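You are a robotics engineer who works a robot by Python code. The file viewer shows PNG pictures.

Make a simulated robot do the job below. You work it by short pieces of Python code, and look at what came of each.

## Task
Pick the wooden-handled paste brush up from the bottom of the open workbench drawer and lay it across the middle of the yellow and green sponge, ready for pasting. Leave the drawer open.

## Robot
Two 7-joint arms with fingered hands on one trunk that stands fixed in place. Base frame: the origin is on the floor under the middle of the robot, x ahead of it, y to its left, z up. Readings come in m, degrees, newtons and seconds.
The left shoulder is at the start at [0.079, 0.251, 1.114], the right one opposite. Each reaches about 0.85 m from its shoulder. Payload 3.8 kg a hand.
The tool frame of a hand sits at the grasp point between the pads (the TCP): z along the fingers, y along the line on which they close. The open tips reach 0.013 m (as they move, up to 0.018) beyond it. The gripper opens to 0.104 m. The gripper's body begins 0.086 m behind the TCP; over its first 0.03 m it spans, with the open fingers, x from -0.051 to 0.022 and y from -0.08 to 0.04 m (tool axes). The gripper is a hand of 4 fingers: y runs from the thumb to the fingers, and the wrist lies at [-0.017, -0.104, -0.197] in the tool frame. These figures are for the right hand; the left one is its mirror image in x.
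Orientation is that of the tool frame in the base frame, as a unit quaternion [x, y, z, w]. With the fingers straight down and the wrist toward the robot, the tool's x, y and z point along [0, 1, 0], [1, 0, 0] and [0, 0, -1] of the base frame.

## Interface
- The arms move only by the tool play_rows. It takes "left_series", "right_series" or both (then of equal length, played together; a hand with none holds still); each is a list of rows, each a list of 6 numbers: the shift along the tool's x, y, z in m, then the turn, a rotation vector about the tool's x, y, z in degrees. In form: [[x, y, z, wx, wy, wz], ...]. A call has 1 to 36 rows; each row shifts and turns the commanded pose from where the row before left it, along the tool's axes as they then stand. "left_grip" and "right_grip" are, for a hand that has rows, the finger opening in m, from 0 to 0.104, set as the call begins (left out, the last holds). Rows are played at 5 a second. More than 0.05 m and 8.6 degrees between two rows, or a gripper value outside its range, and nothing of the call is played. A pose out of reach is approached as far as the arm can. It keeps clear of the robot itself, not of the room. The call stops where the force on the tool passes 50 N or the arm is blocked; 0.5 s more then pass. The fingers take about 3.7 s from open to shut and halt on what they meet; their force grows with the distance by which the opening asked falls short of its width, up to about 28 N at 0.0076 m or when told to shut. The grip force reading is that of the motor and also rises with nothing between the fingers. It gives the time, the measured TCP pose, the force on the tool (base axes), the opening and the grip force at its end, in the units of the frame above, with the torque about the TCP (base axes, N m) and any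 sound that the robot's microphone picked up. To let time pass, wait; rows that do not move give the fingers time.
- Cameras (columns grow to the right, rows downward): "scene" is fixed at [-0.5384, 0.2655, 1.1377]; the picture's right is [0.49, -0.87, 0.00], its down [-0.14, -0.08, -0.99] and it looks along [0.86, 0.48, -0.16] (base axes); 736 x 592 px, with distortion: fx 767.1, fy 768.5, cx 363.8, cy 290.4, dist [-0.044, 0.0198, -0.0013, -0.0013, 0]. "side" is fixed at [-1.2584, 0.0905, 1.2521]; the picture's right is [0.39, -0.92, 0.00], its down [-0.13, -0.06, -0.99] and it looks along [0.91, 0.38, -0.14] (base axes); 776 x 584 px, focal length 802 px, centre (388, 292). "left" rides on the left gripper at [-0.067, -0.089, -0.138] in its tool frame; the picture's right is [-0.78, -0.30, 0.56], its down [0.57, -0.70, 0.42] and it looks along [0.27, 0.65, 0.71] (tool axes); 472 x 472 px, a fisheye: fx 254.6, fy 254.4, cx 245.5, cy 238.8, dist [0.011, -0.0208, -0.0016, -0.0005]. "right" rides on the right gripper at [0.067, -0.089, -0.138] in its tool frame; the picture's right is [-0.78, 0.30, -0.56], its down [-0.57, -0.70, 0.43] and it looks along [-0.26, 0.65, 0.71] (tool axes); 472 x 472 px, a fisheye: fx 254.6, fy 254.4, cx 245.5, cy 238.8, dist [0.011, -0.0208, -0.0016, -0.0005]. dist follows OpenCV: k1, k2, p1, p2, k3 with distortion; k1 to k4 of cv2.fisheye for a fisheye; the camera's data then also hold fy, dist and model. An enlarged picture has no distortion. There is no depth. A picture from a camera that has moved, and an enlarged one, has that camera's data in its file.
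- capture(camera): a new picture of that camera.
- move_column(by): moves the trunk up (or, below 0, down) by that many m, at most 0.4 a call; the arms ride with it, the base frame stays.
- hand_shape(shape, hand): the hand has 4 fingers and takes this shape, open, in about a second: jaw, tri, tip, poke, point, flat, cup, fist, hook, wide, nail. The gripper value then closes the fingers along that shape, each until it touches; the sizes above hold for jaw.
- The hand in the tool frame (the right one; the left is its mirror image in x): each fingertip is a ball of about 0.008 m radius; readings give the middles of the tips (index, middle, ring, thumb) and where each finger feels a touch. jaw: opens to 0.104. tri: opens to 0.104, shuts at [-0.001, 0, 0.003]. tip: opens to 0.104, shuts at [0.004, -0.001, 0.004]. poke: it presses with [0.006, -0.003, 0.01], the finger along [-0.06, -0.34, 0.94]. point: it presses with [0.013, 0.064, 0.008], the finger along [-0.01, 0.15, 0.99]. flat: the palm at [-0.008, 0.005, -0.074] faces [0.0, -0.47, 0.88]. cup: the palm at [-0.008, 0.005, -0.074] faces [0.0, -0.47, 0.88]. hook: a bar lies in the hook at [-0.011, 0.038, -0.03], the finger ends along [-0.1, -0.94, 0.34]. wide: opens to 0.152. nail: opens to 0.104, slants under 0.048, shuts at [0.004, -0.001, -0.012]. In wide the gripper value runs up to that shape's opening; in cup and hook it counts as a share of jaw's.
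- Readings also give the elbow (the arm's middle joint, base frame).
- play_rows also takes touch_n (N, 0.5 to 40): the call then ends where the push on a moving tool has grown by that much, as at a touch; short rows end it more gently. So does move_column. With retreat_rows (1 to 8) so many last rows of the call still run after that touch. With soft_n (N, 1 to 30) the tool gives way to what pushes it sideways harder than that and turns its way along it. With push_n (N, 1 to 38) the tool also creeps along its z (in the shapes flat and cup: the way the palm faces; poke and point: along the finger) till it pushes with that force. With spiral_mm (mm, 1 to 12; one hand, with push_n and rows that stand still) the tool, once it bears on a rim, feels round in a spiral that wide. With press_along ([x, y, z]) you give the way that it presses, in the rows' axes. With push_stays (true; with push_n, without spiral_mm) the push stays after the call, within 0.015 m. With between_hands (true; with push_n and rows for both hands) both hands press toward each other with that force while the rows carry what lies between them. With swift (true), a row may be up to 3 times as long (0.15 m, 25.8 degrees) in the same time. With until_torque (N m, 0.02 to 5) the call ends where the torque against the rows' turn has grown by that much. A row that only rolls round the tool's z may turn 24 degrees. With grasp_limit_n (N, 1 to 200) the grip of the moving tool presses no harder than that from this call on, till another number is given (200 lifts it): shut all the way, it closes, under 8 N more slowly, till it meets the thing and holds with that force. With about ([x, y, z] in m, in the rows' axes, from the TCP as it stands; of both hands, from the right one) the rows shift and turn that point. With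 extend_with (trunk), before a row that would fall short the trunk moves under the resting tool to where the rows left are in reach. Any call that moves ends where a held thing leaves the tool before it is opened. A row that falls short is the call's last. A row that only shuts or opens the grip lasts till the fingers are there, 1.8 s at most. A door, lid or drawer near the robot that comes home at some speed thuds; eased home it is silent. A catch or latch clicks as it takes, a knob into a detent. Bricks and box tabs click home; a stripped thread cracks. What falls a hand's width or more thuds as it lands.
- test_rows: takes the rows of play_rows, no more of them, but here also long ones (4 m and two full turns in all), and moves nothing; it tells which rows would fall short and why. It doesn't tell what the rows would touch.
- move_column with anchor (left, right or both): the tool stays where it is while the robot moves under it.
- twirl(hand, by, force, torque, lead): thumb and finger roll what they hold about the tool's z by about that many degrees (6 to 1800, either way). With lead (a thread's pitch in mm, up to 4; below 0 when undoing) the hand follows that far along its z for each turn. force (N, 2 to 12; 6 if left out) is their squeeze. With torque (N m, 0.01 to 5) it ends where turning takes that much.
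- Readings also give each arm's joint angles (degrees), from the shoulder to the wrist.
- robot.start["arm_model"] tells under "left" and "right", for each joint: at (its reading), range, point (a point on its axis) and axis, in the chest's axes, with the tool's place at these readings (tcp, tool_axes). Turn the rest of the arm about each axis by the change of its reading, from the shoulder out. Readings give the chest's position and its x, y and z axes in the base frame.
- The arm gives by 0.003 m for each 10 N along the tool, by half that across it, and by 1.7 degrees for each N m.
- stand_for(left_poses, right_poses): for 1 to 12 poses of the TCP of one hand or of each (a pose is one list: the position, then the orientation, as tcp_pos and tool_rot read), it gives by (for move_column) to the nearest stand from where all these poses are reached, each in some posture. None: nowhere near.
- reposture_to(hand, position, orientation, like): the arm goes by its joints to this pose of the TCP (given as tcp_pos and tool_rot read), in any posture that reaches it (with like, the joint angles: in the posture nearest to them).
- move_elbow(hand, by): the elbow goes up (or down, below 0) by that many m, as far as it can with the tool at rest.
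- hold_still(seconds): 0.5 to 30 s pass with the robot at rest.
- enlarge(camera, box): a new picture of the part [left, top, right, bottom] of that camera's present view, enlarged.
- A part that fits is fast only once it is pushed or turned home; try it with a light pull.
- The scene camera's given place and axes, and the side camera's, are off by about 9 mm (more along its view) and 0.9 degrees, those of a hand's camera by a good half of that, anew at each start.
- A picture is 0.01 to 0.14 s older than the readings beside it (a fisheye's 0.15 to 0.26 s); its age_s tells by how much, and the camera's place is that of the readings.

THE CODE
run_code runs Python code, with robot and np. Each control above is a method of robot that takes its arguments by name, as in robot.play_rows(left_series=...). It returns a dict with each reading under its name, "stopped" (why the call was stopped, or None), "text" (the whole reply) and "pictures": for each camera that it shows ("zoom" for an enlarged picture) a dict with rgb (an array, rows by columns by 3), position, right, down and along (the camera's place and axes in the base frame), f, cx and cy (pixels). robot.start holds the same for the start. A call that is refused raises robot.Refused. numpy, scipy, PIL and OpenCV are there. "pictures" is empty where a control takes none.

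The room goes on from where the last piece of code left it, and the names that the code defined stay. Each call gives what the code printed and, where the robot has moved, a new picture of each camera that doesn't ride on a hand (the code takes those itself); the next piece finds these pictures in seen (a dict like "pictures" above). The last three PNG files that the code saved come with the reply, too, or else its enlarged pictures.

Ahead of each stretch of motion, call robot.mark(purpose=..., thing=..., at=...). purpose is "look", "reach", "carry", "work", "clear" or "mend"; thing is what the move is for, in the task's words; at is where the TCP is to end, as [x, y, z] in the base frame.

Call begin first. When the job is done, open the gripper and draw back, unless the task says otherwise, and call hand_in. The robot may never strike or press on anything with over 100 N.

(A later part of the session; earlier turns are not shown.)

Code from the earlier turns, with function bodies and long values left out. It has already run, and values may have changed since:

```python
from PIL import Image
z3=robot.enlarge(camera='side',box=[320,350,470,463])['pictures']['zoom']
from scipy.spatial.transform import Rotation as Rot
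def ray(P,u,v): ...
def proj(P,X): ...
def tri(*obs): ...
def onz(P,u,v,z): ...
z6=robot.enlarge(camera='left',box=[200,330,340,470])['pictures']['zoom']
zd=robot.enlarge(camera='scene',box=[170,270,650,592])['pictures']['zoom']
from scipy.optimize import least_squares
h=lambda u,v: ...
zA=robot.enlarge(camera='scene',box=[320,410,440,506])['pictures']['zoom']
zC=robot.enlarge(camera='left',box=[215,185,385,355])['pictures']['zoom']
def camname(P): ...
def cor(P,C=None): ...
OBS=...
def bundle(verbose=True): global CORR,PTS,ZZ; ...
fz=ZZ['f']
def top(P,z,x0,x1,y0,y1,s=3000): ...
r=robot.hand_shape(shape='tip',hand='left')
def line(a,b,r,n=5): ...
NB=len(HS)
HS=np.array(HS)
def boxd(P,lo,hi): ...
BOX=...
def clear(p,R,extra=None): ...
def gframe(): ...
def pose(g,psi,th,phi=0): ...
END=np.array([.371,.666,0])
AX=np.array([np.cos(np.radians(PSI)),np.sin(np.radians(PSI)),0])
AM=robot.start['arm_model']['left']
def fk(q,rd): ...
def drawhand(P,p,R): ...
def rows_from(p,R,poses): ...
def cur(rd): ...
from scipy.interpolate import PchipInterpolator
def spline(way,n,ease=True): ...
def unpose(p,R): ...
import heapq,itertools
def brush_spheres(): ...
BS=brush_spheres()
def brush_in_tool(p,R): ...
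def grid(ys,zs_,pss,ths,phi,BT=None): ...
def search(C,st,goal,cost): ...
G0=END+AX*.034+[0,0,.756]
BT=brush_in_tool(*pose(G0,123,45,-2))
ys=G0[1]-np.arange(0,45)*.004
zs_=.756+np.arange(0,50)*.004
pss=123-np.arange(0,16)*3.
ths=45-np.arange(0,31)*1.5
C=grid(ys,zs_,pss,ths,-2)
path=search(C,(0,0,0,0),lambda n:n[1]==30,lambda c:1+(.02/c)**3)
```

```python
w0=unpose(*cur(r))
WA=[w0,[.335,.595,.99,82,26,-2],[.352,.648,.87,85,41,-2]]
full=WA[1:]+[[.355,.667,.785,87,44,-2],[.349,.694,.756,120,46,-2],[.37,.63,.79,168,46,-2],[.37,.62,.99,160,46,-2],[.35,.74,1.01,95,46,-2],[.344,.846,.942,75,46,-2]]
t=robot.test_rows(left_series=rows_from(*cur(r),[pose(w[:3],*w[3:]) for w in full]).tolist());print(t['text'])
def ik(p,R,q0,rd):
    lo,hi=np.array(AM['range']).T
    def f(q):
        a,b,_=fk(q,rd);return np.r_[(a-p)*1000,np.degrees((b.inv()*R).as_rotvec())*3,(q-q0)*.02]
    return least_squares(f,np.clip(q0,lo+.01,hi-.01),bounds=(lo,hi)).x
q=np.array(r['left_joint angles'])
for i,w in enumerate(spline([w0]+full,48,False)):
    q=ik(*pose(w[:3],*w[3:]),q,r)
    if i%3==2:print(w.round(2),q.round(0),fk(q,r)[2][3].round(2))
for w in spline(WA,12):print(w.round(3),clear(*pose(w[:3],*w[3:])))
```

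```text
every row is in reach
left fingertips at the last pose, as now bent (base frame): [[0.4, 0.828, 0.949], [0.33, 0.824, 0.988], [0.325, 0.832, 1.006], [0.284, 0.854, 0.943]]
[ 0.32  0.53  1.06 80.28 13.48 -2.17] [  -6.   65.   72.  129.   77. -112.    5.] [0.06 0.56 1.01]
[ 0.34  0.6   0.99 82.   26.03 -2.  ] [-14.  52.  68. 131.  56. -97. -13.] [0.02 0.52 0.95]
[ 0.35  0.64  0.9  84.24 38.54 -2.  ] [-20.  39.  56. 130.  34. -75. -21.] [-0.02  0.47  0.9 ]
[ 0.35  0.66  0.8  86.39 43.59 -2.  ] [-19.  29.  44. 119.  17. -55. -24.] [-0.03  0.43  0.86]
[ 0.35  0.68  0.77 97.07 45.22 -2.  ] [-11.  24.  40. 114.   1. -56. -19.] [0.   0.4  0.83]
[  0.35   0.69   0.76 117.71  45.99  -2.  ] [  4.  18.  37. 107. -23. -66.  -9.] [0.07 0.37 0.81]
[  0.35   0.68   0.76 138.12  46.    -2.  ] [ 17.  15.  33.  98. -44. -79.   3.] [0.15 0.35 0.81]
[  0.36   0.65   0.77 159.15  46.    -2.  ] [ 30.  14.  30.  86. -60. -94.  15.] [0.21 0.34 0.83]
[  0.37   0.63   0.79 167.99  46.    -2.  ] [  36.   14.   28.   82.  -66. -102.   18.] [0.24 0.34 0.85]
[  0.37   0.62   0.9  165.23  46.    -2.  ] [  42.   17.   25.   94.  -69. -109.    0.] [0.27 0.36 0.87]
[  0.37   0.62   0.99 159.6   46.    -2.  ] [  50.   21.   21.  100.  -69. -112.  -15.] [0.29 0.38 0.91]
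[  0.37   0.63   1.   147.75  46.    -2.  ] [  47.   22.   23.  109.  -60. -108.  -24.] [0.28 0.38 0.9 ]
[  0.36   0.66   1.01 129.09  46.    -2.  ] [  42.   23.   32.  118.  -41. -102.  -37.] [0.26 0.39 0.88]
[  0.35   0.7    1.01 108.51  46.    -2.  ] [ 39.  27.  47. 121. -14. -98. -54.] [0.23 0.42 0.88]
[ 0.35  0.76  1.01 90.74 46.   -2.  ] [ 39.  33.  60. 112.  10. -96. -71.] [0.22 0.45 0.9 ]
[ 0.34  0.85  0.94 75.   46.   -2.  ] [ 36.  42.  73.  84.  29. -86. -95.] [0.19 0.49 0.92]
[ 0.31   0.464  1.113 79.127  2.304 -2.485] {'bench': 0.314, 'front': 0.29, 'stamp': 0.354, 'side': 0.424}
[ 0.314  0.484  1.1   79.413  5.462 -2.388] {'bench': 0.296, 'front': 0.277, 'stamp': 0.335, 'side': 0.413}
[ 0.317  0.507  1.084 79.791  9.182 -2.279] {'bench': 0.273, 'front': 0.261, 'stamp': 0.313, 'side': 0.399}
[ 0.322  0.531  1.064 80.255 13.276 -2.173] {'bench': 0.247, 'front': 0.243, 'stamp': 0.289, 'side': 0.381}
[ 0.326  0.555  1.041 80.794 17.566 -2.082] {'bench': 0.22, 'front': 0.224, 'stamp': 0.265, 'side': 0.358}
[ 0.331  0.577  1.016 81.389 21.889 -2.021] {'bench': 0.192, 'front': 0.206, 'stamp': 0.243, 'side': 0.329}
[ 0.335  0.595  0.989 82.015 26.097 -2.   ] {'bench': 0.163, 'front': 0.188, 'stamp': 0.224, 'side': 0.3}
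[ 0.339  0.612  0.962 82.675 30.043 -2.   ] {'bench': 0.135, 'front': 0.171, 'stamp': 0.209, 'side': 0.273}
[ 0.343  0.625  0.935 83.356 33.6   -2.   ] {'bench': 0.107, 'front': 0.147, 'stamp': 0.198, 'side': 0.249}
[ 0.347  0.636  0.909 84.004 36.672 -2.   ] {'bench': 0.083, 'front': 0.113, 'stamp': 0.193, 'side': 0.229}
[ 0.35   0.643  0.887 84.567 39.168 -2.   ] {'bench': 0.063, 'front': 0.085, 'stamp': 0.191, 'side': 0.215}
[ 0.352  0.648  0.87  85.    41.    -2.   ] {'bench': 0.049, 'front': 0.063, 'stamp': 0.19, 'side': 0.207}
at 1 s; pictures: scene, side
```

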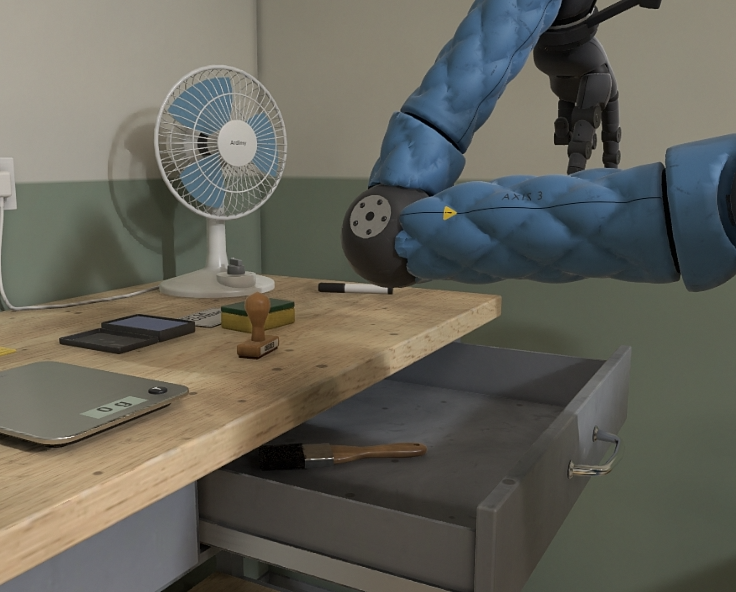

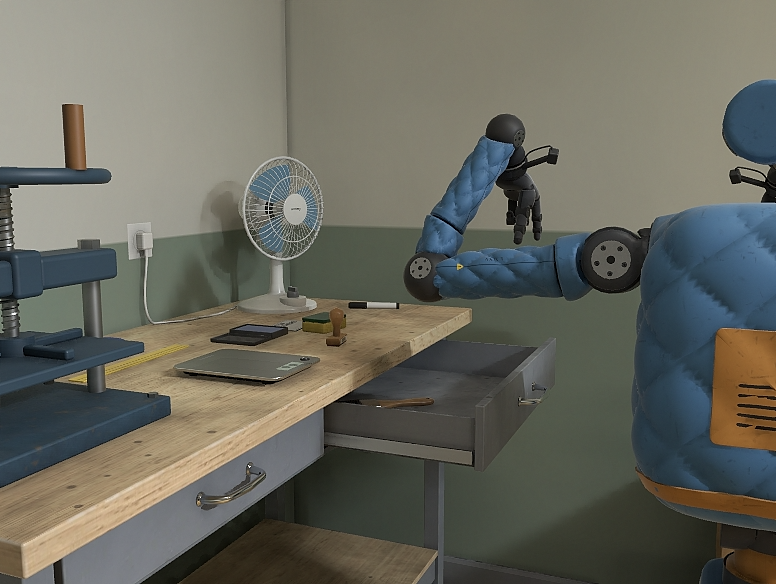

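```python
def armclear(P):
    S=np.array(line(P[3],P[5],.042,12)+[(*P[3],.048)]+line(P[1],P[3],.052,8));S[9:12,3]=.039
    return {k:round(float((boxd(S[:,:3],*b)-S[:,3]).min()),3) for k,b in BOX.items()}
def ikz(p,R,q0,rd,ez):
    def f(q):
        a,b,P=fk(q,rd);return np.r_[(a-p)*1000,np.degrees((b.inv()*R).as_rotvec())*3,(P[3,2]-ez)*100,(q-q0)*.002]
    return least_squares(f,q0).x
keys=[[.352,.648,.87,85,41,-2],[.355,.667,.785,87,44,-2],[.349,.694,.756,120,46,-2],[.37,.63,.79,165,46,-2],[.37,.62,.97,160,46,-2],[.38,.64,.78,60,46,-2],[.42,.56,.80,30,46,-2],[.42,.56,.97,30,46,-2],[.344,.846,.942,75,46,-2]]
for dz in(0,.12):
  rd=dict(r);rd['chest position']=np.array(r['chest position'])+[0,0,dz]
  for w in keys:
    print(dz,w)
    for ez in(.93,1.0,1.08):
        q=ikz(*pose(w[:3],*w[3:]),np.array([0,50,60,110,0,-60,-10.]),rd,ez+dz/2);P=fk(q,rd)[2]
        print('    ',q.round(0),P[3].round(2),min(armclear(P).values()))
```

```text
0 [0.352, 0.648, 0.87, 85, 41, -2]
     [-30.  42.  52. 127.  28. -63. -12.] [-0.05  0.49  0.93] 0.049
     [-48.  51.  56. 127.  26. -56.   5.] [-0.07  0.52  1.  ] 0.114
     [-72.  59.  67. 127.  21. -49.  24.] [-0.06  0.54  1.08] 0.137
0 [0.355, 0.667, 0.785, 87, 44, -2]
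     [-33.  42.  39. 117.  10. -49.   1.] [-0.06  0.48  0.93] 0.035
     [-48.  54.  39. 117.   4. -46.  23.] [-0.05  0.52  1.  ] 0.059
     [-73.  67.  49. 117.  -4. -46.  50.] [-0.02  0.56  1.08] 0.059
0 [0.349, 0.694, 0.756, 120, 46, -2]
     [-15.  53.  15. 106.  -8. -80.  34.] [0.03 0.51 0.93] 0.021
     [-21.  69.   7. 106.   1. -81.  52.] [0.05 0.55 1.  ] 0.021
     [-198.   93.  168.  106.   12.  -79.   72.] [0.09 0.57 1.08] 0.021
0 [0.37, 0.63, 0.79, 165, 46, -2]
     [  30.   51.  -18.   85.   -4. -125.   53.] [0.18 0.5  0.93] 0.024
     [  47.   65.  -51.   85.   25. -122.   73.] [0.19 0.53 1.  ] 0.037
     [  90.   68. -111.   85.   51. -110.   89.] [0.22 0.54 1.08] 0.037
0 [0.37, 0.62, 0.97, 160, 46, -2]
     [  41.   43.    3.  100.  -40. -132.    5.] [0.23 0.47 0.93] 0.02
     [  45.   62.  -17.  100.   -4. -140.   32.] [0.2  0.53 1.  ] 0.102
     [  73.   75.  -59.  100.   29. -136.   58.] [0.18 0.56 1.08] 0.178
0 [0.38, 0.64, 0.78, 60, 46, -2]
     [-35.  40.  44. 112.  51. -30. -50.] [-0.07  0.47  0.93] 0.034
     [-50.  51.  43. 112.  34. -18. -20.] [-0.07  0.52  1.  ] 0.078
     [-74.  64.  49. 112. -20. -16.  48.] [-0.04  0.55  1.08] 0.08
0 [0.42, 0.56, 0.8, 30, 46, -2]
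     [-30.  44.  43. 109. -88.  43.  84.] [-0.04  0.49  0.93] 0.04
     [-46.  55.  43. 109. -73.  27.  79.] [-0.05  0.53  1.  ] 0.085
     [-72.  67.  53. 109. -27.  12.  44.] [-0.02  0.56  1.08] 0.085
0 [0.42, 0.56, 0.97, 30, 46, -2]
     [-14.  49.  61. 118.  87. -73. -73.] [0.02 0.51 0.93] 0.03
     [-39.  56.  69. 118.  96. -55. -74.] [-0.03  0.53  1.  ] 0.111
     [-68.  60.  83. 118. 109. -38. -79.] [-0.05  0.54  1.08] 0.182
0 [0.344, 0.846, 0.942, 75, 46, -2]
     [  2.  51.  67.  84.  53. -68. -74.] [0.07 0.52 0.93] 0.033
     [-33.  59.  70.  84.  71. -48. -62.] [-0.01  0.54  1.  ] 0.089
     [-67.  63.  80.  84.  86. -30. -56.] [-0.03  0.55  1.08] 0.089
0.12 [0.352, 0.648, 0.87, 85, 41, -2]
     [-23.  29.  39. 116.  16. -48. -19.] [-0.05  0.42  0.99] 0.097
     [-36.  44.  34. 116.   8. -44.   8.] [-0.06  0.49  1.06] 0.137
     [-53.  59.  34. 116.  -2. -43.  36.] [-0.04  0.54  1.14] 0.137
0.12 [0.355, 0.667, 0.785, 87, 44, -2]
     [-22.  31.  27. 100.  -3. -33.  -1.] [-0.04  0.43  0.99] 0.055
     [-31.  50.  15. 100. -17. -37.  35.] [-0.03  0.5   1.06] 0.059
     [-217.  109.  181.  100.  -24.  -45.   69.] [0.02 0.56 1.14] 0.059
0.12 [0.349, 0.694, 0.756, 120, 46, -2]
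     [ -6.  40.   6.  86. -23. -66.  39.] [0.05 0.46 0.99] 0.021
     [-182.  120.  160.   86.  -10.  -72.   61.] [0.07 0.52 1.06] 0.021
     [-132.  106.   86.   86.    7.  -72.   87.] [0.15 0.55 1.14] 0.021
0.12 [0.37, 0.63, 0.79, 165, 46, -2]
     [  27.   35.   -9.   65.  -21. -108.   54.] [0.19 0.43 0.99] 0.037
     [  41.   52.  -51.   65.   18. -108.   77.] [0.21 0.49 1.06] 0.037
     [  75.   55. -114.   65.   55.  -95.   95.] [0.26 0.5  1.14] 0.037
0.12 [0.37, 0.62, 0.97, 160, 46, -2]
     [  29.   33.    9.   96.  -41. -121.   18.] [0.2  0.43 0.99] 0.082
     [  30.   54.  -13.   96.   -7. -130.   43.] [0.17 0.51 1.06] 0.153
     [  47.   69.  -45.   96.   23. -127.   67.] [0.18 0.54 1.14] 0.216
0.12 [0.38, 0.64, 0.78, 60, 46, -2]
     [-22.  30.  33.  94.  64. -22. -80.] [-0.04  0.43  0.99] 0.059
     [-33.  48.  20.  94.   8.  -6.  -5.] [-0.04  0.5   1.06] 0.08
     [-42.  69.   5.  94. -64. -22.  89.] [0.01 0.55 1.14] 0.08
0.12 [0.42, 0.56, 0.8, 30, 46, -2]
     [-18.  33.  32.  93. -86.  44.  62.] [-0.02  0.44  0.99] 0.074
     [-29.  50.  20.  93. -58.  24.  51.] [-0.02  0.51  1.06] 0.085
     [-39.  70.   8.  93.  20.  16. -11.] [0.02 0.56 1.14] 0.085
0.12 [0.42, 0.56, 0.97, 30, 46, -2]
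     [-12.  34.  51. 114.  80. -68. -90.] [0.   0.45 0.99] 0.081
     [-30.  46.  50. 114. -89.  48.  92.] [-0.04  0.5   1.06] 0.16
     [-52.  56.  54. 114. 104. -30. -92.] [-0.05  0.53  1.14] 0.203
0.12 [0.344, 0.846, 0.942, 75, 46, -2]
     [ 19.  35.  73.  77.  42. -67. -98.] [0.13 0.46 0.99] 0.083
     [-20.  50.  55.  77.  70. -39. -74.] [0.   0.51 1.06] 0.089
     [-45.  61.  52.  77.  86. -19. -66.] [-0.02  0.54  1.14] 0.089
at 1 s; pictures: none, as the robot has not moved
```

```python
def go(ws,**kw):
    global r,CMD
    ps=[pose(w[:3],*w[3:]) for w in ws]
    rows=rows_from(*CMD,ps)
    r=robot.play_rows(left_series=rows.tolist(),**kw)
    CMD=ps[-1] if r['stopped'] is None else cur(r)
    print('\n'.join(l for l in r['text'].split('\n') if not l.startswith('right')));print('grip pose',unpose(*cur(r)).round(4),'stopped',r['stopped'])
    return r
CMD=cur(r)
robot.mark(purpose='reach',thing='wooden-handled paste brush',at=[0.349,0.692,0.762])
go(spline([w0,[.325,.545,1.055,80.5,15,-2],[.34,.612,.965,82.5,30,-2]],8),left_grip=.056)
L2=robot.capture(camera='left')['pictures']['left']
Image.fromarray(L2['rgb']).resize((944,944),Image.LANCZOS).save('l2.png')
```

```text
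t: 3.0
left_tcp_pos: [0.3396, 0.6139, 0.9732]
left_tool_rot: [0.668, 0.697, 0.213, -0.149]
left_ft_force: [-0.2, 1.3, 0.5]
left_moment: [0.01, -0.02, 0.02]
left_width: 0.0558
left_finger_force: 0.1
left_shape: tip
left_fingertips: [[-0.0102, 0.0342, 0.0042], [0.0112, -0.0028, -0.0453], [0.0296, -0.0072, -0.0538], [-0.0005, -0.0366, 0.0029]]
left_joint angles: [-24.9, 50.2, 68.9, 131.2, 52.3, -85.9, -12.8]
left_elbow: [-0.0172, 0.5177, 0.9538]
left joints allow a turn about the tool's z of: [110.0, -280.0]
trunk travel left (down, up): [-0.267, 0.489]
chest position: [0.062, 0.0025, 1.1171]
chest axes: [[0.9872, -0.0002, -0.1593], [0.0, 1.0, -0.0015], [0.1593, 0.0014, 0.9872]]
grip pose [ 0.3399  0.6135  0.9649 82.5998 30.161  -2.0703] stopped None
at 3 s; pictures: scene, side, l2.png
```

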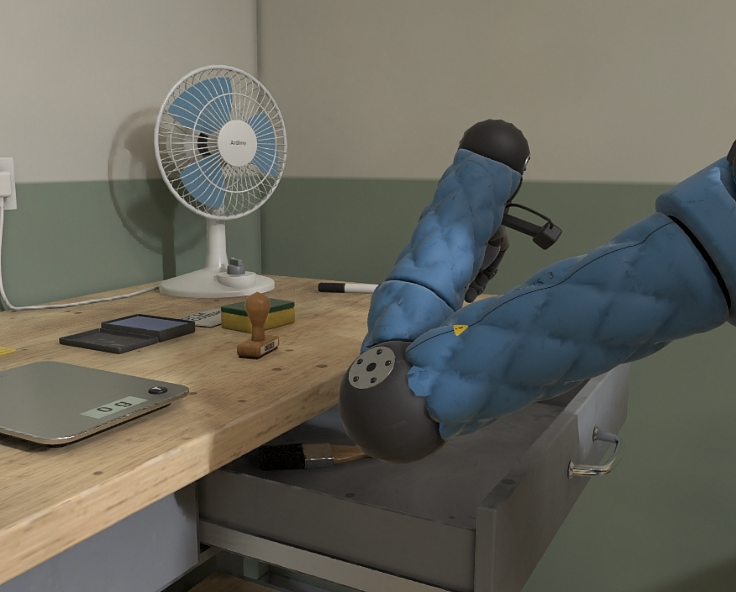

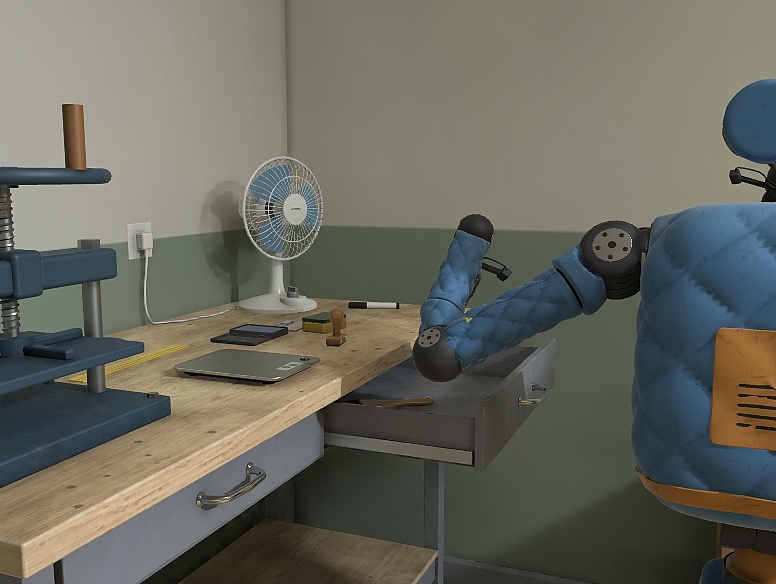

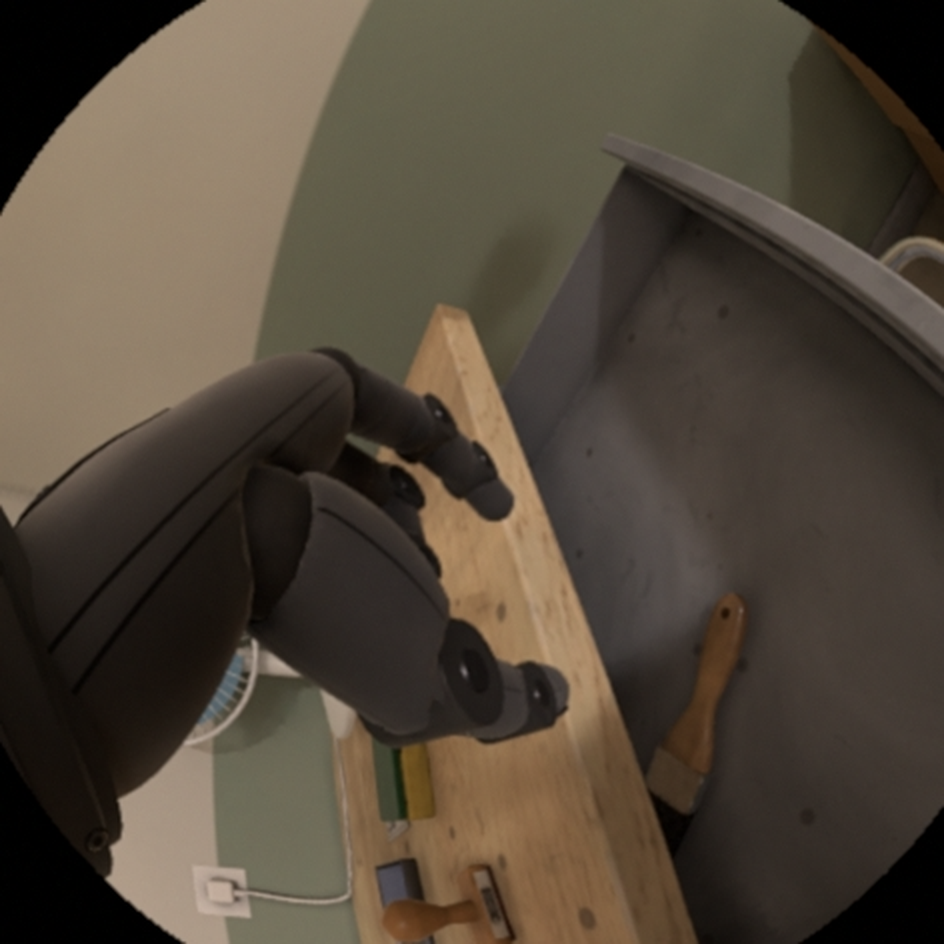

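```python
def zoom(cam,box,name,up=False):
    z=robot.enlarge(camera=cam,box=box)['pictures']['zoom']
    im=Image.fromarray(z['rgb'])
    if cam=='left':im=im.resize((944,944),Image.LANCZOS)
    im.save(name+'.png');return z
y1=zoom('left',[305,285,425,425],'y1')
y2=zoom('left',[270,55,430,240],'y2')
y3=zoom('left',[340,290,390,345],'y3')
for n in('sA','sE','fn'):print(n,(proj(cor(y1),PTS[n][0])*2+.5).round(0),(proj(cor(y3),PTS[n][0])*2+.5).round(0))
for n in('sF','sD','ffi'):print(n,(proj(cor(y2),PTS[n][0])*2+.5).round(0))
```

```text
sA [[650. 719.]] [[1617. 2427.]]
sE [[351. 223.]] [[571. 693.]]
fn [[296. 490.]] [[ 375. 1626.]]
sF [[193. 716.]]
sD [[121. 902.]]
ffi [[166. 334.]]
at 3 s; pictures: y1.png, y2.png, y3.png
```

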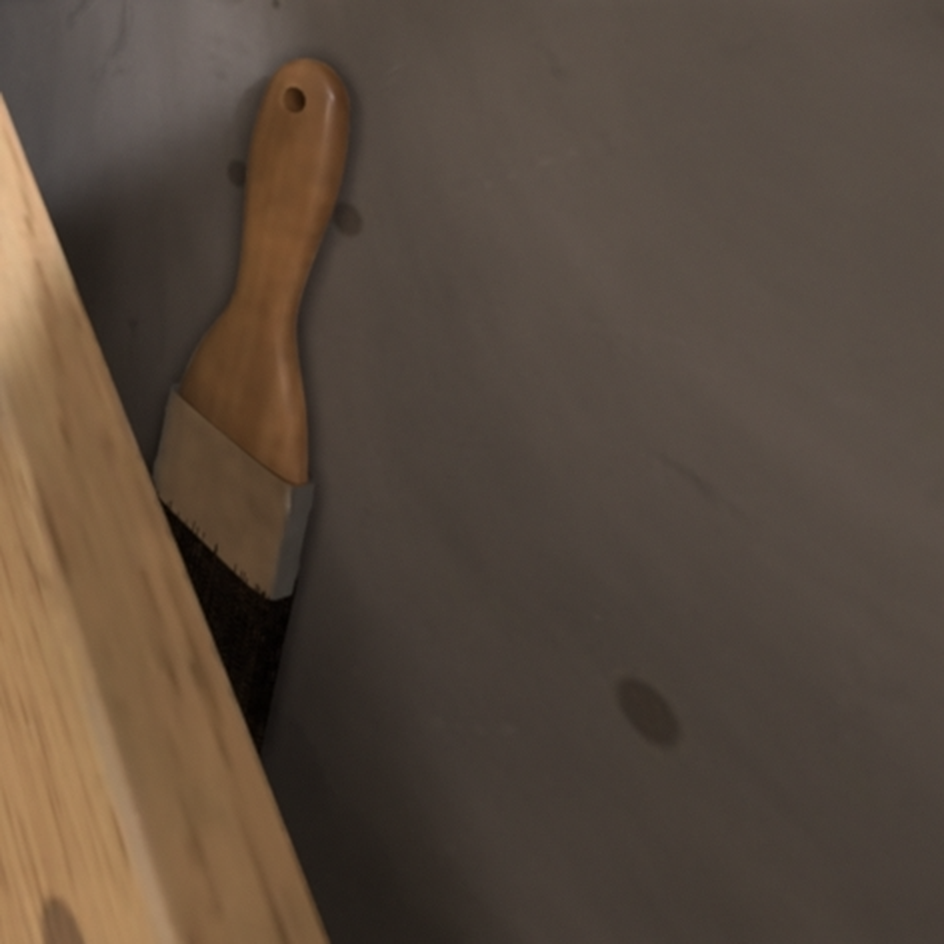

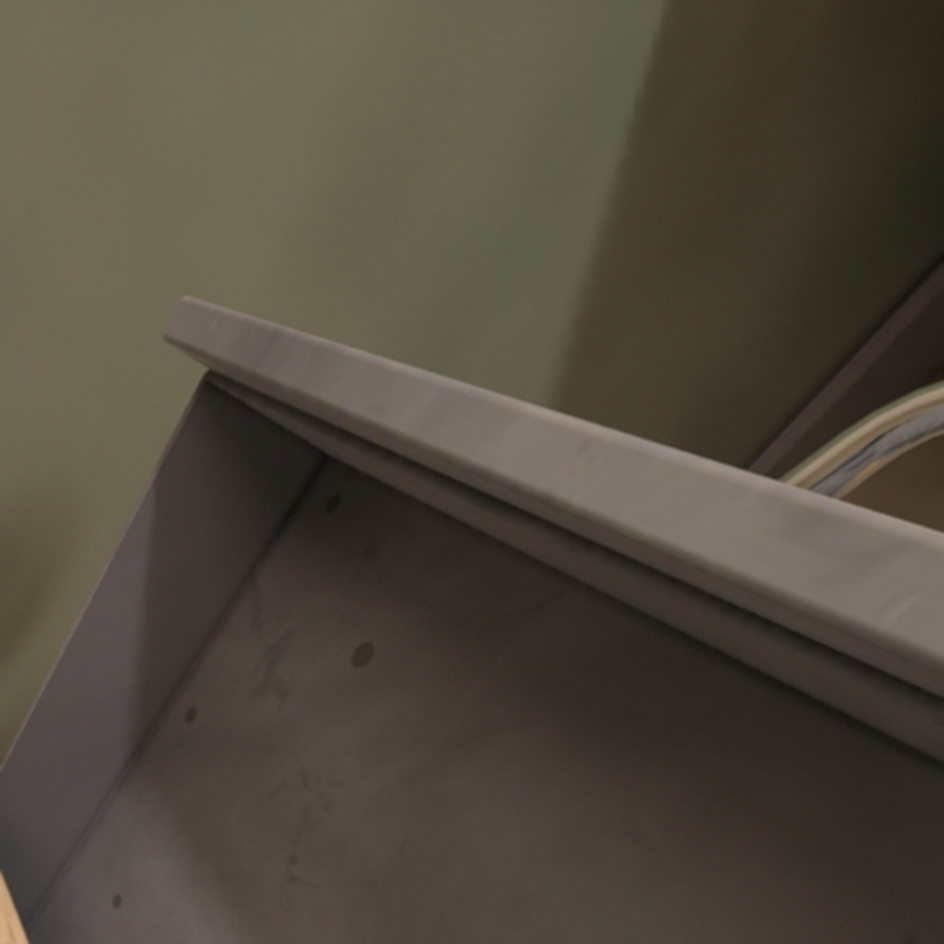

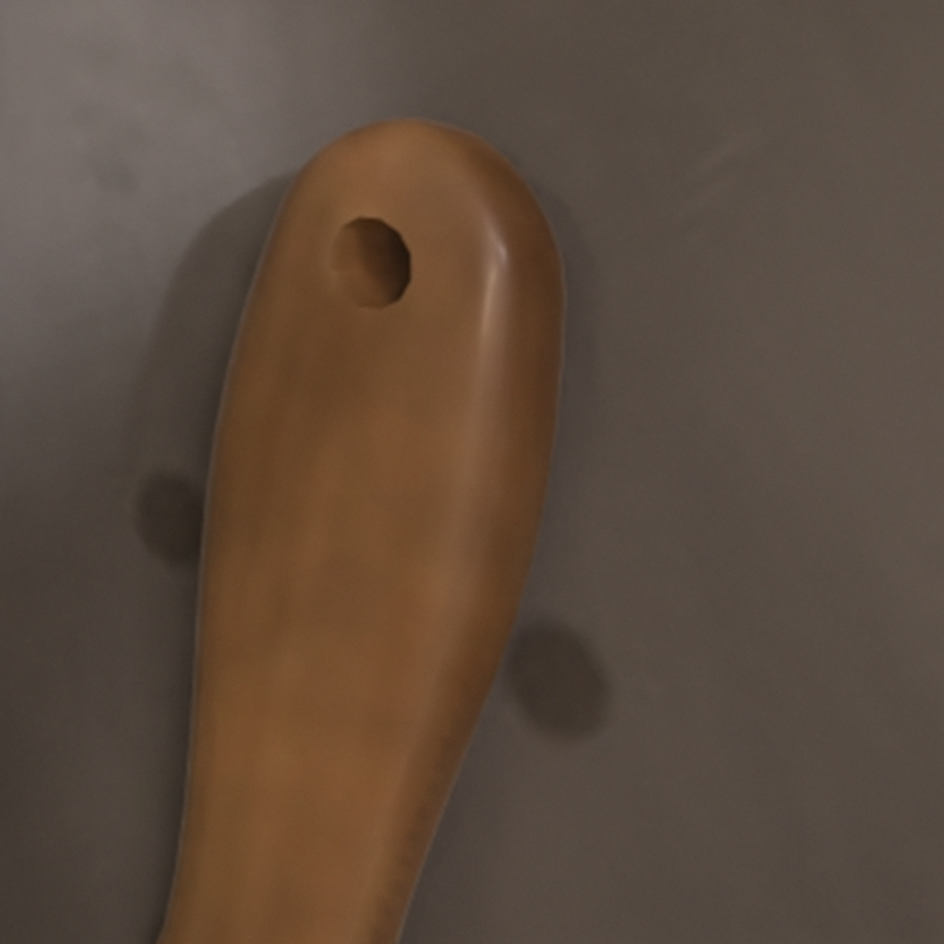

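```python
OBS['sA'][1].append((y1,*h(648,712)));OBS['sE'][1].append((y3,*h(558,681)));OBS['fn'][1].append((y1,*h(293,485)))
OBS['sF'][1].append((y2,*h(190,715)));OBS['sD'][1].append((y2,*h(117,901)));OBS['ffi'][1].append((y2,*h(165,333)))
OBS['sG']=('f',[(y2,*h(362,654)),(zC,*h(296,427))])
OBS['hole']=(None,[(y3,*h(371,262)),(zA,592,211.5),(z3,559,250)])
OBS['k3'][1].append((L2,*h(587,917)));OBS['k1'][1].append((L2,*h(502,861)))
bundle();fz=ZZ['f'];bz=ZZ['b']
Image.fromarray(top(y1,fz+.008,.23,.41,.64,.83,4500)).save('t1.png')
print('inner wall foot',onz(cor(y2),*h(940,765),fz),onz(cor(y2),*h(328,456),fz),'top inner',onz(cor(y2),*h(940,657),ZZ['t']))
print('edge low',onz(cor(y1),*h(0,92),bz-.037),onz(cor(y1),*h(330,940),bz-.037), onz(cor(z6),108,90,bz-.037),onz(cor(zd),0,428,bz-.037))
```

```text
scene [ 1.3 -1.4  8.9] [-0.13  0.68  0.01]
side [-1.1  3.3 -6.5] [0.11 0.06 0.08]
left [-2.4  1.1  6.7] [0.33 0.01 0.22]
{'b': np.float64(0.9007043965512538), 'f': np.float64(0.747420393907312), 't': np.float64(0.8581990117164426)}
k1 [0.2551 0.8063 0.9007] [0.3 0.4 0.3 0.2]
k2 [0.1743 0.7682 0.9007] [0.2 0.3 0.4 0.1 0.1]
k3 [0.211  0.73   0.9006] [0.2 0.2 0.7 0.2 0.7]
k4 [0.2907 0.9377 0.9009] [0.3 0.6 0.4]
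sA [0.212  0.6925 0.7473] [0.2 0.2 0.3]
sB [0.2163 0.5645 0.7474] [0.1 0.1]
sC [0.5196 0.8038 0.7474] [0.1 0.1]
sD [0.597  0.7353 0.7474] [0.3 0.3 0.4]
sE [0.332  0.6927 0.7475] [0.1 0.2 0.1]
hf [0.4192 0.4529 0.7994] [0.4 0.3 0.1]
hn [0.2903 0.4527 0.7986] [0.2 0.3 0.1]
ffi [0.671  0.4711 0.8581] [0.4 0.2 0.5 0.5]
fspot [0.0919 0.4622 0.8583] [0.3 0.1 0.3]
stamp [0.2242 0.8305 0.9782] [0.3 0.2 0.4]
sF [0.6404 0.6206 0.7476] [1.3 0.1 1.2 0.3]
fn [0.2739 0.7521 0.7605] [0.1 0.2 0.1]
sG [0.5559 0.5388 0.7474] [0.4 0.4]
hole [0.3662 0.677  0.7615] [0.2 0.2 0.1]
0 [0.36689458 0.44189458 1.1254341 ] 1.5
1 [0.24769822 0.45399822 1.12808558] 0.4
2 [0.36819399 0.46569399 1.12499859] 0.4
3 [0.36689458 0.44189458 1.1254341 ] 0.7
inner wall foot [0.3658 0.4777 0.7474] [0.6636 0.4791 0.7474] top inner [0.3364 0.4698 0.8582]
edge low [0.3794 0.7005 0.8637] [0.2032 0.6984 0.8637] [0.3537 0.7004 0.8637] [-0.0802  0.6996  0.8637]
at 3 s; pictures: t1.png
```

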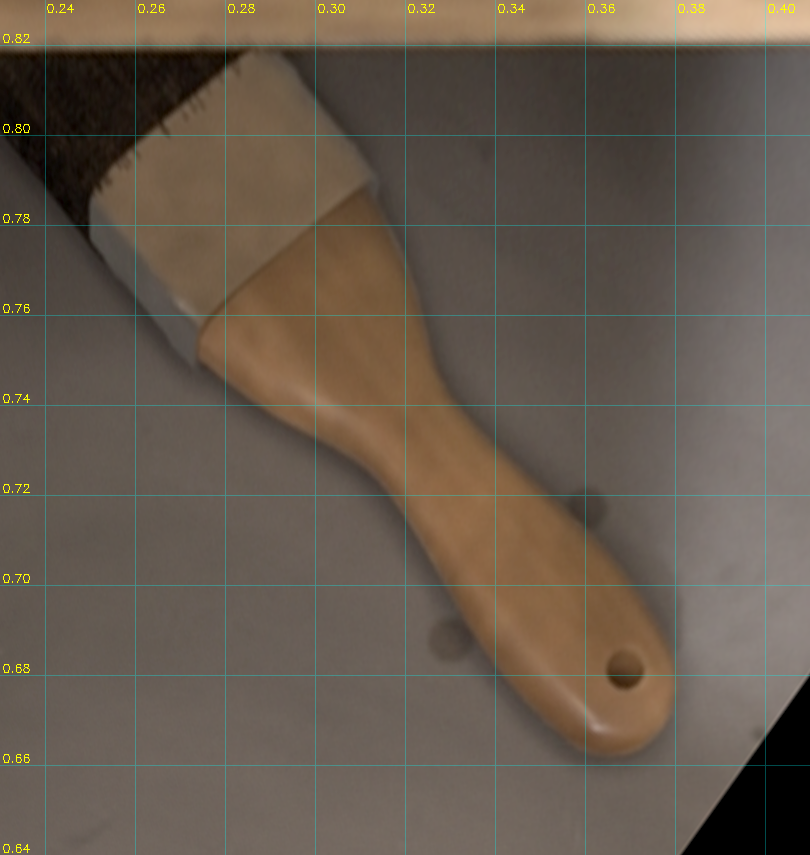

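```python
END=np.array([.374,.667,0]);PSI=129.;AX=np.array([np.cos(np.radians(PSI)),np.sin(np.radians(PSI)),0])
IDX=np.array([-.0088,.0215,.0043]);THB=np.array([-.0005,-.0238,.003])
BOX['front']=([.02,.452,.70],[.675,.471,.858]);BOX['inner']=([.03,.46,.70],[.665,.479,.836])
for s in(.028,.034,.04,.046):
  for phi in(-4,0):
    out=[]
    for ps in(113,117,121,125):
        best=max(((min(c['bench'],c['front'],c['inner']),th,c['bench'],c['front'],c['inner']) for th in range(20,60) for c in [clear(*pose(END+AX*s+[0,0,.757],ps,th,phi))]))
        out.append((ps,*best[1:]))
    print(s,phi,out)
def grid(ys,zs_,pss,ths,phi,BT=None):
    C=np.zeros((len(ys),len(zs_),len(pss),len(ths)))
    S=HS if BT is None else np.r_[HS,BT]
    for k,ps in enumerate(pss):
        for l,th in enumerate(ths):
            p,R=pose([0,0,0],ps,th,phi);W=R.apply(S[:,:3])+p
            Y=ys[:,None,None]+W[:,1];Z=zs_[None,:,None]+W[:,2];c=1
            for b in('bench','front','inner'):
                lo,hi=BOX[b];qy=np.maximum(lo[1]-Y,Y-hi[1]);qz=np.maximum(lo[2]-Z,Z-hi[2])
                d=np.hypot(np.maximum(qy,0),np.maximum(qz,0))+np.minimum(np.maximum(qy,qz),0)-S[:,3]
                c=np.minimum(c,d.min(2))
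            if BT is not None: c=np.where(((Z-S[:,3]).min(2)<fz-.001),-1,c)
            C[:,:,k,l]=c
    return C
G0=END+AX*.036+[0,0,.757];print(G0)
BT=brush_in_tool(*pose(G0,119,47,-2))
ys=G0[1]-np.arange(0,50)*.004;zs_=.757+np.arange(0,50)*.005;pss=119-np.arange(0,19)*5.;ths=47-np.arange(0,22)*2.
C=grid(ys,zs_,pss,ths,-2,BT)
path=search(C,(0,0,0,0),lambda n:n[1]==49,lambda c:1+(.02/c)**3)
for n in path[::2]:print(round(ys[n[0]],3),round(zs_[n[1]],3),pss[n[2]],ths[n[3]],C[n].round(3))
```

```text
0.028 -4 [(113, 41, 0.01, 0.017, 0.009), (117, 41, 0.008, 0.016, 0.008), (121, 43, 0.009, 0.015, 0.007), (125, 44, 0.008, 0.015, 0.007)]
0.028 0 [(113, 40, 0.009, 0.016, 0.008), (117, 40, 0.008, 0.015, 0.007), (121, 40, 0.007, 0.015, 0.007), (125, 42, 0.008, 0.015, 0.007)]
0.034 -4 [(113, 44, 0.01, 0.018, 0.01), (117, 45, 0.01, 0.017, 0.009), (121, 46, 0.009, 0.017, 0.009), (125, 48, 0.01, 0.017, 0.009)]
0.034 0 [(113, 43, 0.01, 0.018, 0.01), (117, 44, 0.009, 0.016, 0.008), (121, 45, 0.009, 0.016, 0.008), (125, 46, 0.009, 0.016, 0.008)]
0.04 -4 [(113, 49, 0.014, 0.019, 0.011), (117, 48, 0.011, 0.019, 0.011), (121, 51, 0.013, 0.015, 0.01), (125, 52, 0.012, 0.012, 0.011)]
0.04 0 [(113, 47, 0.012, 0.019, 0.011), (117, 48, 0.011, 0.018, 0.01), (121, 48, 0.01, 0.017, 0.01), (125, 50, 0.011, 0.01, 0.01)]
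0.046 -4 [(113, 53, 0.016, 0.015, 0.013), (117, 53, 0.014, 0.014, 0.013), (121, 53, 0.012, 0.013, 0.013), (125, 54, 0.011, 0.01, 0.014)]
0.046 0 [(113, 51, 0.014, 0.015, 0.013), (117, 51, 0.012, 0.013, 0.013), (121, 51, 0.011, 0.011, 0.013), (125, 51, 0.009, 0.011, 0.014)]
[0.35134447 0.69497725 0.757     ]
0.695 0.757 119.0 47.0 0.008
0.695 0.757 109.0 47.0 0.01
0.695 0.757 99.0 47.0 0.017
0.691 0.757 89.0 47.0 0.024
0.683 0.757 79.0 47.0 0.032
0.675 0.762 69.0 47.0 0.037
0.667 0.772 64.0 47.0 0.038
0.659 0.782 64.0 47.0 0.041
0.651 0.792 59.0 43.0 0.045
0.643 0.802 59.0 39.0 0.048
0.635 0.812 59.0 35.0 0.052
0.627 0.822 54.0 31.0 0.053
0.619 0.832 44.0 27.0 0.051
0.611 0.842 34.0 23.0 0.051
0.603 0.852 29.0 19.0 0.054
0.595 0.862 29.0 15.0 0.055
0.587 0.872 29.0 11.0 0.057
0.579 0.882 29.0 7.0 0.062
0.571 0.892 29.0 5.0 0.064
0.563 0.902 29.0 5.0 0.063
0.555 0.912 29.0 5.0 0.062
0.547 0.922 29.0 5.0 0.062
0.543 0.932 29.0 5.0 0.058
0.543 0.942 29.0 5.0 0.052
0.543 0.952 29.0 5.0 0.046
0.543 0.962 29.0 5.0 0.042
0.543 0.972 29.0 5.0 0.039
0.543 0.982 29.0 5.0 0.039
0.543 0.992 29.0 5.0 0.039
0.543 1.002 29.0 5.0 0.039
at 3 s; pictures: none, as the robot has not moved
```

```python
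G0=END+AX*.042+[0,0,.757];print(G0)
WG=[*G0,119,50,-2]
BT=brush_in_tool(*pose(G0,119,50,-2))
w1=unpose(*CMD)
IN=[w1,[.352,.652,.86,85,43,-2],[.356,.672,.795,88,48,-2],[.353,.688,.772,98,49.5,-2]]
FIN=[IN[-1],[.350,.696,.761,109,50,-2],WG]
OUT=[WG,[.35,.693,.768,100,50,-2],[.358,.668,.79,78,46,-2],[.365,.61,.84,66,31,-2],[.368,.535,.91,64,20,-2],[.366,.505,.975,65,28,-2],[.36,.57,1.005,68,43,-2],[.35,.73,.995,72,50,-2],[.345,.845,.96,74,50,-2]]
route=np.r_[spline(IN,10),spline(FIN,5),spline(OUT,30)]
for w in route:
    p,R=pose(w[:3],*w[3:]);print(w.round(3),min(clear(p,R).items(),key=lambda a:a[1]),min(clear(p,R,BT).items(),key=lambda a:a[1]),((R.apply(BT[:,:3])+p)[:,2].min()-.0078-fz).round(3))
for dz,ez in((0,1.06),(.15,1.04),(.1,1.0)):
    rd=dict(r);rd['chest position']=np.array(r['chest position'])+[0,0,dz]
    q=ikz(*CMD,np.array(r['left_joint angles']),rd,ez);print(dz,ez,q.round(0))
    for i,w in enumerate(route):
        q=ik(*pose(w[:3],*w[3:]),q,rd);P=fk(q,rd)[2]
        if i%3==2:print('  ',i,q.round(0),P[3].round(2),min(armclear(P).values()))
```

```text
[0.34756854 0.69964013 0.757     ]
[ 0.341  0.616  0.954 82.774 32.053 -1.131] ('bench', 0.123) ('bench', -0.01) 0.143
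[ 0.344  0.624  0.934 83.072 34.74  -1.427] ('bench', 0.104) ('bench', -0.022) 0.131
[ 0.347  0.634  0.91  83.588 37.722 -1.72 ] ('bench', 0.082) ('bench', -0.026) 0.116
[ 0.35   0.644  0.883 84.308 40.709 -1.935] ('bench', 0.058) ('bench', -0.016) 0.098
[ 0.352  0.654  0.855 85.157 43.474 -2.   ] ('bench', 0.036) ('bench', 0.009) 0.078
[ 0.355  0.663  0.823 86.204 46.044 -2.   ] ('front', 0.016) ('bench', 0.037) 0.054
[ 0.356  0.671  0.797 87.738 47.846 -2.   ] ('inner', 0.009) ('bench', 0.061) 0.034
[ 0.356  0.678  0.784 90.575 48.777 -2.   ] ('inner', 0.01) ('bench', 0.074) 0.023
[ 0.354  0.684  0.775 94.569 49.328 -2.   ] ('inner', 0.01) ('bench', 0.082) 0.016
[ 0.353  0.688  0.772 98.    49.5   -2.   ] ('inner', 0.01) ('bench', 0.085) 0.013
[  0.352   0.691   0.768 101.189  49.713  -2.   ] ('inner', 0.009) ('bench', 0.089) 0.01
[  0.351   0.694   0.763 105.891  49.946  -2.   ] ('inner', 0.009) ('bench', 0.094) 0.006
[  0.349   0.697   0.76  111.099  50.     -2.   ] ('inner', 0.009) ('bench', 0.097) 0.003
[  0.348   0.699   0.758 115.805  50.     -2.   ] ('inner', 0.01) ('bench', 0.099) 0.001
[  0.348   0.7     0.757 119.     50.     -2.   ] ('inner', 0.011) ('bench', 0.1) -0.0
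[  0.348   0.699   0.758 116.166  50.     -2.   ] ('inner', 0.01) ('bench', 0.099) 0.001
[  0.348   0.699   0.76  112.858  50.     -2.   ] ('inner', 0.01) ('bench', 0.097) 0.003
[  0.348   0.697   0.762 109.114  50.     -2.   ] ('inner', 0.01) ('bench', 0.095) 0.005
[  0.349   0.696   0.765 104.972  50.     -2.   ] ('inner', 0.011) ('bench', 0.092) 0.008
[  0.35    0.693   0.768 100.471  50.     -2.   ] ('inner', 0.012) ('bench', 0.089) 0.011
[ 0.351  0.69   0.771 95.5   49.803 -2.   ] ('inner', 0.014) ('bench', 0.086) 0.014
[ 0.353  0.685  0.776 90.036 49.122 -2.   ] ('bench', 0.016) ('bench', 0.082) 0.016
[ 0.355  0.679  0.781 84.47  47.99  -2.   ] ('bench', 0.017) ('bench', 0.077) 0.018
[ 0.357  0.671  0.788 79.309 46.482 -2.   ] ('bench', 0.022) ('bench', 0.072) 0.02
[ 0.36   0.659  0.798 74.687 43.875 -2.   ] ('inner', 0.029) ('bench', 0.063) 0.022
[ 0.362  0.641  0.813 70.151 38.804 -2.   ] ('front', 0.037) ('bench', 0.055) 0.022
[ 0.364  0.62   0.831 66.778 33.095 -2.   ] ('front', 0.056) ('bench', 0.046) 0.024
[ 0.366  0.596  0.852 65.349 28.228 -2.   ] ('front', 0.081) ('bench', 0.04) 0.031
[ 0.367  0.566  0.877 64.444 23.107 -2.   ] ('front', 0.076) ('bench', 0.039) 0.041
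[ 0.368  0.539  0.904 64.012 20.096 -2.   ] ('front', 0.084) ('bench', 0.034) 0.061
[ 0.368  0.518  0.939 64.242 22.097 -2.   ] ('front', 0.111) ('bench', 0.02) 0.101
[ 0.366  0.505  0.973 64.919 27.431 -2.   ] ('front', 0.141) ('bench', 0.027) 0.149
[ 0.364  0.518  0.991 65.945 33.742 -2.   ] ('front', 0.157) ('bench', 0.037) 0.185
[ 0.361  0.551  1.003 67.317 40.589 -2.   ] ('front', 0.171) ('bench', 0.065) 0.217
[ 0.359  0.583  1.005 68.429 44.071 -2.   ] ('front', 0.18) ('bench', 0.077) 0.23
[ 0.357  0.615  1.004 69.38  46.311 -2.   ] ('bench', 0.171) ('bench', 0.083) 0.236
[ 0.355  0.649  1.002 70.241 48.074 -2.   ] ('bench', 0.148) ('bench', 0.087) 0.239
[ 0.353  0.683  0.999 71.006 49.286 -2.   ] ('bench', 0.129) ('bench', 0.088) 0.24
[ 0.351  0.714  0.997 71.671 49.909 -2.   ] ('bench', 0.116) ('bench', 0.087) 0.239
[ 0.349  0.742  0.993 72.239 50.    -2.   ] ('bench', 0.109) ('bench', 0.084) 0.236
[ 0.348  0.767  0.988 72.728 50.    -2.   ] ('bench', 0.104) ('bench', 0.078) 0.231
[ 0.347  0.791  0.981 73.145 50.    -2.   ] ('stamp', 0.096) ('bench', 0.071) 0.224
[ 0.346  0.811  0.973 73.493 50.    -2.   ] ('stamp', 0.076) ('bench', 0.064) 0.216
[ 0.346  0.83   0.966 73.776 50.    -2.   ] ('stamp', 0.058) ('bench', 0.057) 0.209
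[ 0.345  0.845  0.96  74.    50.    -2.   ] ('stamp', 0.044) ('bench', 0.05) 0.203
0 1.06 [-61.  56.  85. 131.  57. -66.   2.]
   2 [-61.  55.  70. 130.  37. -57.   8.] [-0.07  0.53  1.05] 0.162
   5 [-51.  55.  45. 122.   8. -50.  20.] [-0.06  0.53  1.01] 0.083
   8 [-38.  55.  29. 114.  -6. -56.  27.] [-0.03  0.52  0.98] 0.038
   11 [-27.  55.  21. 109.  -9. -67.  31.] [-0.    0.52  0.96] 0.024
   14 [-14.  53.  13. 104. -10. -80.  33.] [0.03 0.51 0.93] 0.017
   17 [-24.  54.  19. 108.  -9. -70.  31.] [0.   0.52 0.95] 0.023
   20 [-37.  54.  29. 112.  -7. -55.  27.] [-0.03  0.52  0.97] 0.037
   23 [-52.  55.  41. 115.   4. -37.  20.] [-0.06  0.53  1.01] 0.068
   26 [-66.  57.  61. 120.  48. -32.  -8.] [-0.07  0.54  1.06] 0.131
   29 [-65.  60.  77. 129.  71. -53. -10.] [-0.05  0.54  1.07] 0.176
   32 [-62.  60.  89. 142.  62. -66.  -1.] [-0.05  0.55  1.07] 0.176
   35 [-63.  54.  88. 133.  54. -56. -14.] [-0.08  0.53  1.06] 0.174
   38 [-64.  54.  86. 117.  58. -44. -28.] [-0.08  0.53  1.06] 0.176
   41 [-65.  58.  84. 100.  69. -36. -42.] [-0.06  0.54  1.07] 0.148
   44 [-63.  63.  80.  86.  80. -31. -56.] [-0.04  0.55  1.07] 0.099
0.15 1.04 [-25.  33.  50. 126.  35. -65. -20.]
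   2 [-22.  28.  41. 118.  22. -52. -23.] [-0.05  0.42  1.02] 0.124
   5 [-14.  20.  35. 101.   5. -34. -26.] [-0.02  0.38  0.98] 0.071
   8 [ -3.  12.  40.  89. -11. -27. -26.] [0.04 0.34 0.96] 0.022
   11 [  9.   4.  49.  83. -28. -27. -22.] [0.1  0.3  0.95] 0.009
   14 [ 22.  -0.  59.  77. -53. -27.  -9.] [0.16 0.27 0.95] 0.004
   17 [ 11.   4.  50.  82. -34. -27. -18.] [0.11 0.29 0.95] 0.008
   20 [ -3.  12.  39.  87. -14. -26. -22.] [0.04 0.34 0.96] 0.019
   23 [-19.  28.  29.  92.   7. -21. -21.] [-0.03  0.42  1.01] 0.06
   26 [-37.  49.  27. 103.  34. -23. -17.] [-0.05  0.5   1.11] 0.131
   29 [-46.  55.  39. 120.  50. -39. -11.] [-0.05  0.53  1.15] 0.204
   32 [-46.  49.  47. 138.  34. -53.  -4.] [-0.07  0.51  1.14] 0.242
   35 [-49.  45.  53. 129.  28. -42. -12.] [-0.09  0.5   1.14] 0.242
   38 [-53.  50.  56. 111.  34. -28. -18.] [-0.08  0.51  1.16] 0.209
   41 [-59.  59.  55.  93.  45. -14. -21.] [-0.05  0.54  1.2 ] 0.148
   44 [-66.  69.  50.  77.  41.   0.  -8.] [-0.01  0.56  1.22] 0.098
0.1 1.0 [-23.  37.  55. 129.  40. -74. -19.]
   2 [-22.  32.  46. 124.  26. -61. -23.] [-0.04  0.44  0.98] 0.085
   5 [-17.  23.  37. 109.   8. -42. -25.] [-0.03  0.39  0.94] 0.052
   8 [ -7.  15.  38.  98.  -8. -36. -24.] [0.02 0.35 0.91] 0.011
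   11 [  3.   9.  42.  94. -24. -38. -19.] [0.07 0.32 0.9 ] -0.003
   14 [ 14.   4.  47.  88. -42. -42.  -9.] [0.12 0.3  0.9 ] -0.008
   17 [  5.   8.  43.  92. -28. -39. -16.] [0.08 0.32 0.9 ] -0.005
   20 [ -7.  16.  38.  97. -10. -35. -21.] [0.02 0.36 0.92] 0.008
   23 [-22.  30.  33. 101.  12. -29. -23.] [-0.04  0.43  0.97] 0.05
   26 [-40.  48.  36. 110.  42. -31. -23.] [-0.06  0.5   1.06] 0.131
   29 [-45.  53.  48. 124.  57. -49. -15.] [-0.05  0.52  1.09] 0.2
   32 [-44.  50.  57. 141.  43. -61.  -7.] [-0.06  0.52  1.09] 0.198
   35 [-47.  46.  61. 132.  38. -50. -18.] [-0.08  0.5   1.09] 0.202
   38 [-50.  49.  64. 115.  45. -37. -29.] [-0.08  0.51  1.1 ] 0.209
   41 [-54.  56.  63.  97.  59. -25. -40.] [-0.06  0.53  1.13] 0.148
   44 [-55.  62.  59.  81.  81. -17. -59.] [-0.03  0.55  1.15] 0.099
at 3 s; pictures: none, as the robot has not moved
```

```python
IN=[w1,[.352,.636,.87,84,34,-2],[.362,.656,.803,87,39,-2],[.362,.676,.778,93,44.5,-2]]
for w in spline(IN,10):print(w.round(3),clear(*pose(w[:3],*w[3:])))
robot.mark(purpose='reach',thing='wooden-handled paste brush',at=pose(G0,119,50,-2)[0].round(3).tolist())
r=robot.move_elbow(hand='left',by=.11)
print(r['stopped'],r['left_elbow'],r['left_joint angles'],r['left_tcp_pos'])
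if r['left_elbow'][2]>1.03:
    go(spline(IN,10))
    L3=robot.capture(camera='left')['pictures']['left']
    Image.fromarray(L3['rgb']).resize((944,944),Image.LANCZOS).save('l3.png')
    x1=zoom('scene',[330,250,650,507],'x1');Image.fromarray(drawhand(x1,*cur(r))).save('x1.png')
    x2=zoom('side',[380,280,570,423],'x2')
```

```text
[ 0.341  0.613  0.954 82.686 30.321 -1.134] {'bench': 0.124, 'front': 0.166, 'stamp': 0.205, 'side': 0.266, 'inner': 0.178}
[ 0.343  0.618  0.936 82.837 30.93  -1.435] {'bench': 0.106, 'front': 0.153, 'stamp': 0.201, 'side': 0.253, 'inner': 0.166}
[ 0.346  0.624  0.913 83.148 31.843 -1.734] {'bench': 0.085, 'front': 0.129, 'stamp': 0.198, 'side': 0.239, 'inner': 0.151}
[ 0.349  0.631  0.888 83.611 33.036 -1.948] {'bench': 0.063, 'front': 0.102, 'stamp': 0.192, 'side': 0.226, 'inner': 0.123}
[ 0.353  0.638  0.862 84.188 34.436 -2.   ] {'bench': 0.043, 'front': 0.073, 'stamp': 0.188, 'side': 0.214, 'inner': 0.094}
[ 0.358  0.645  0.834 85.107 36.172 -2.   ] {'bench': 0.032, 'front': 0.043, 'stamp': 0.186, 'side': 0.206, 'inner': 0.062}
[ 0.362  0.653  0.81  86.42  38.193 -2.   ] {'bench': 0.026, 'front': 0.02, 'stamp': 0.184, 'side': 0.201, 'inner': 0.034}
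[ 0.362  0.661  0.794 88.253 40.388 -2.   ] {'bench': 0.02, 'front': 0.012, 'stamp': 0.182, 'side': 0.193, 'inner': 0.016}
[ 0.362  0.669  0.784 90.807 42.665 -2.   ] {'bench': 0.016, 'front': 0.014, 'stamp': 0.182, 'side': 0.191, 'inner': 0.008}
[ 0.362  0.676  0.778 93.    44.5   -2.   ] {'bench': 0.016, 'front': 0.016, 'stamp': 0.182, 'side': 0.192, 'inner': 0.008}
None [-0.0716, 0.5346, 1.0701] [-65.1, 55.3, 88.2, 131.2, 58.3, -64.0, 2.5] [0.3399, 0.6139, 0.9732]
t: 8.0
left_tcp_pos: [0.36, 0.6756, 0.7852]
left_tool_rot: [0.584, 0.719, 0.282, -0.25]
left_ft_force: [-0.2, -1.0, 0.5]
left_moment: [0.0, -0.02, 0.01]
left_width: 0.0558
left_finger_force: 0.1
left_shape: tip
left_fingertips: [[-0.0102, 0.0342, 0.0042], [0.0112, -0.0028, -0.0453], [0.0296, -0.0072, -0.0538], [-0.0005, -0.0366, 0.0029]]
left_joint angles: [-32.6, 48.0, 34.0, 115.2, 4.1, -54.2, 13.0]
left_elbow: [-0.0363, 0.5023, 0.9466]
left joints allow a turn about the tool's z of: [220.0, -250.0]
trunk travel left (down, up): [-0.267, 0.489]
chest position: [0.0628, 0.0014, 1.1156]
chest axes: [[0.9871, -0.0003, -0.16], [0.0, 1.0, -0.0015], [0.16, 0.0015, 0.9871]]
grip pose [ 0.3597  0.6747  0.7793 92.868  44.2987 -1.8734] stopped None
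at 8 s; pictures: scene, side, l3.png, x1.png, x2.png
```

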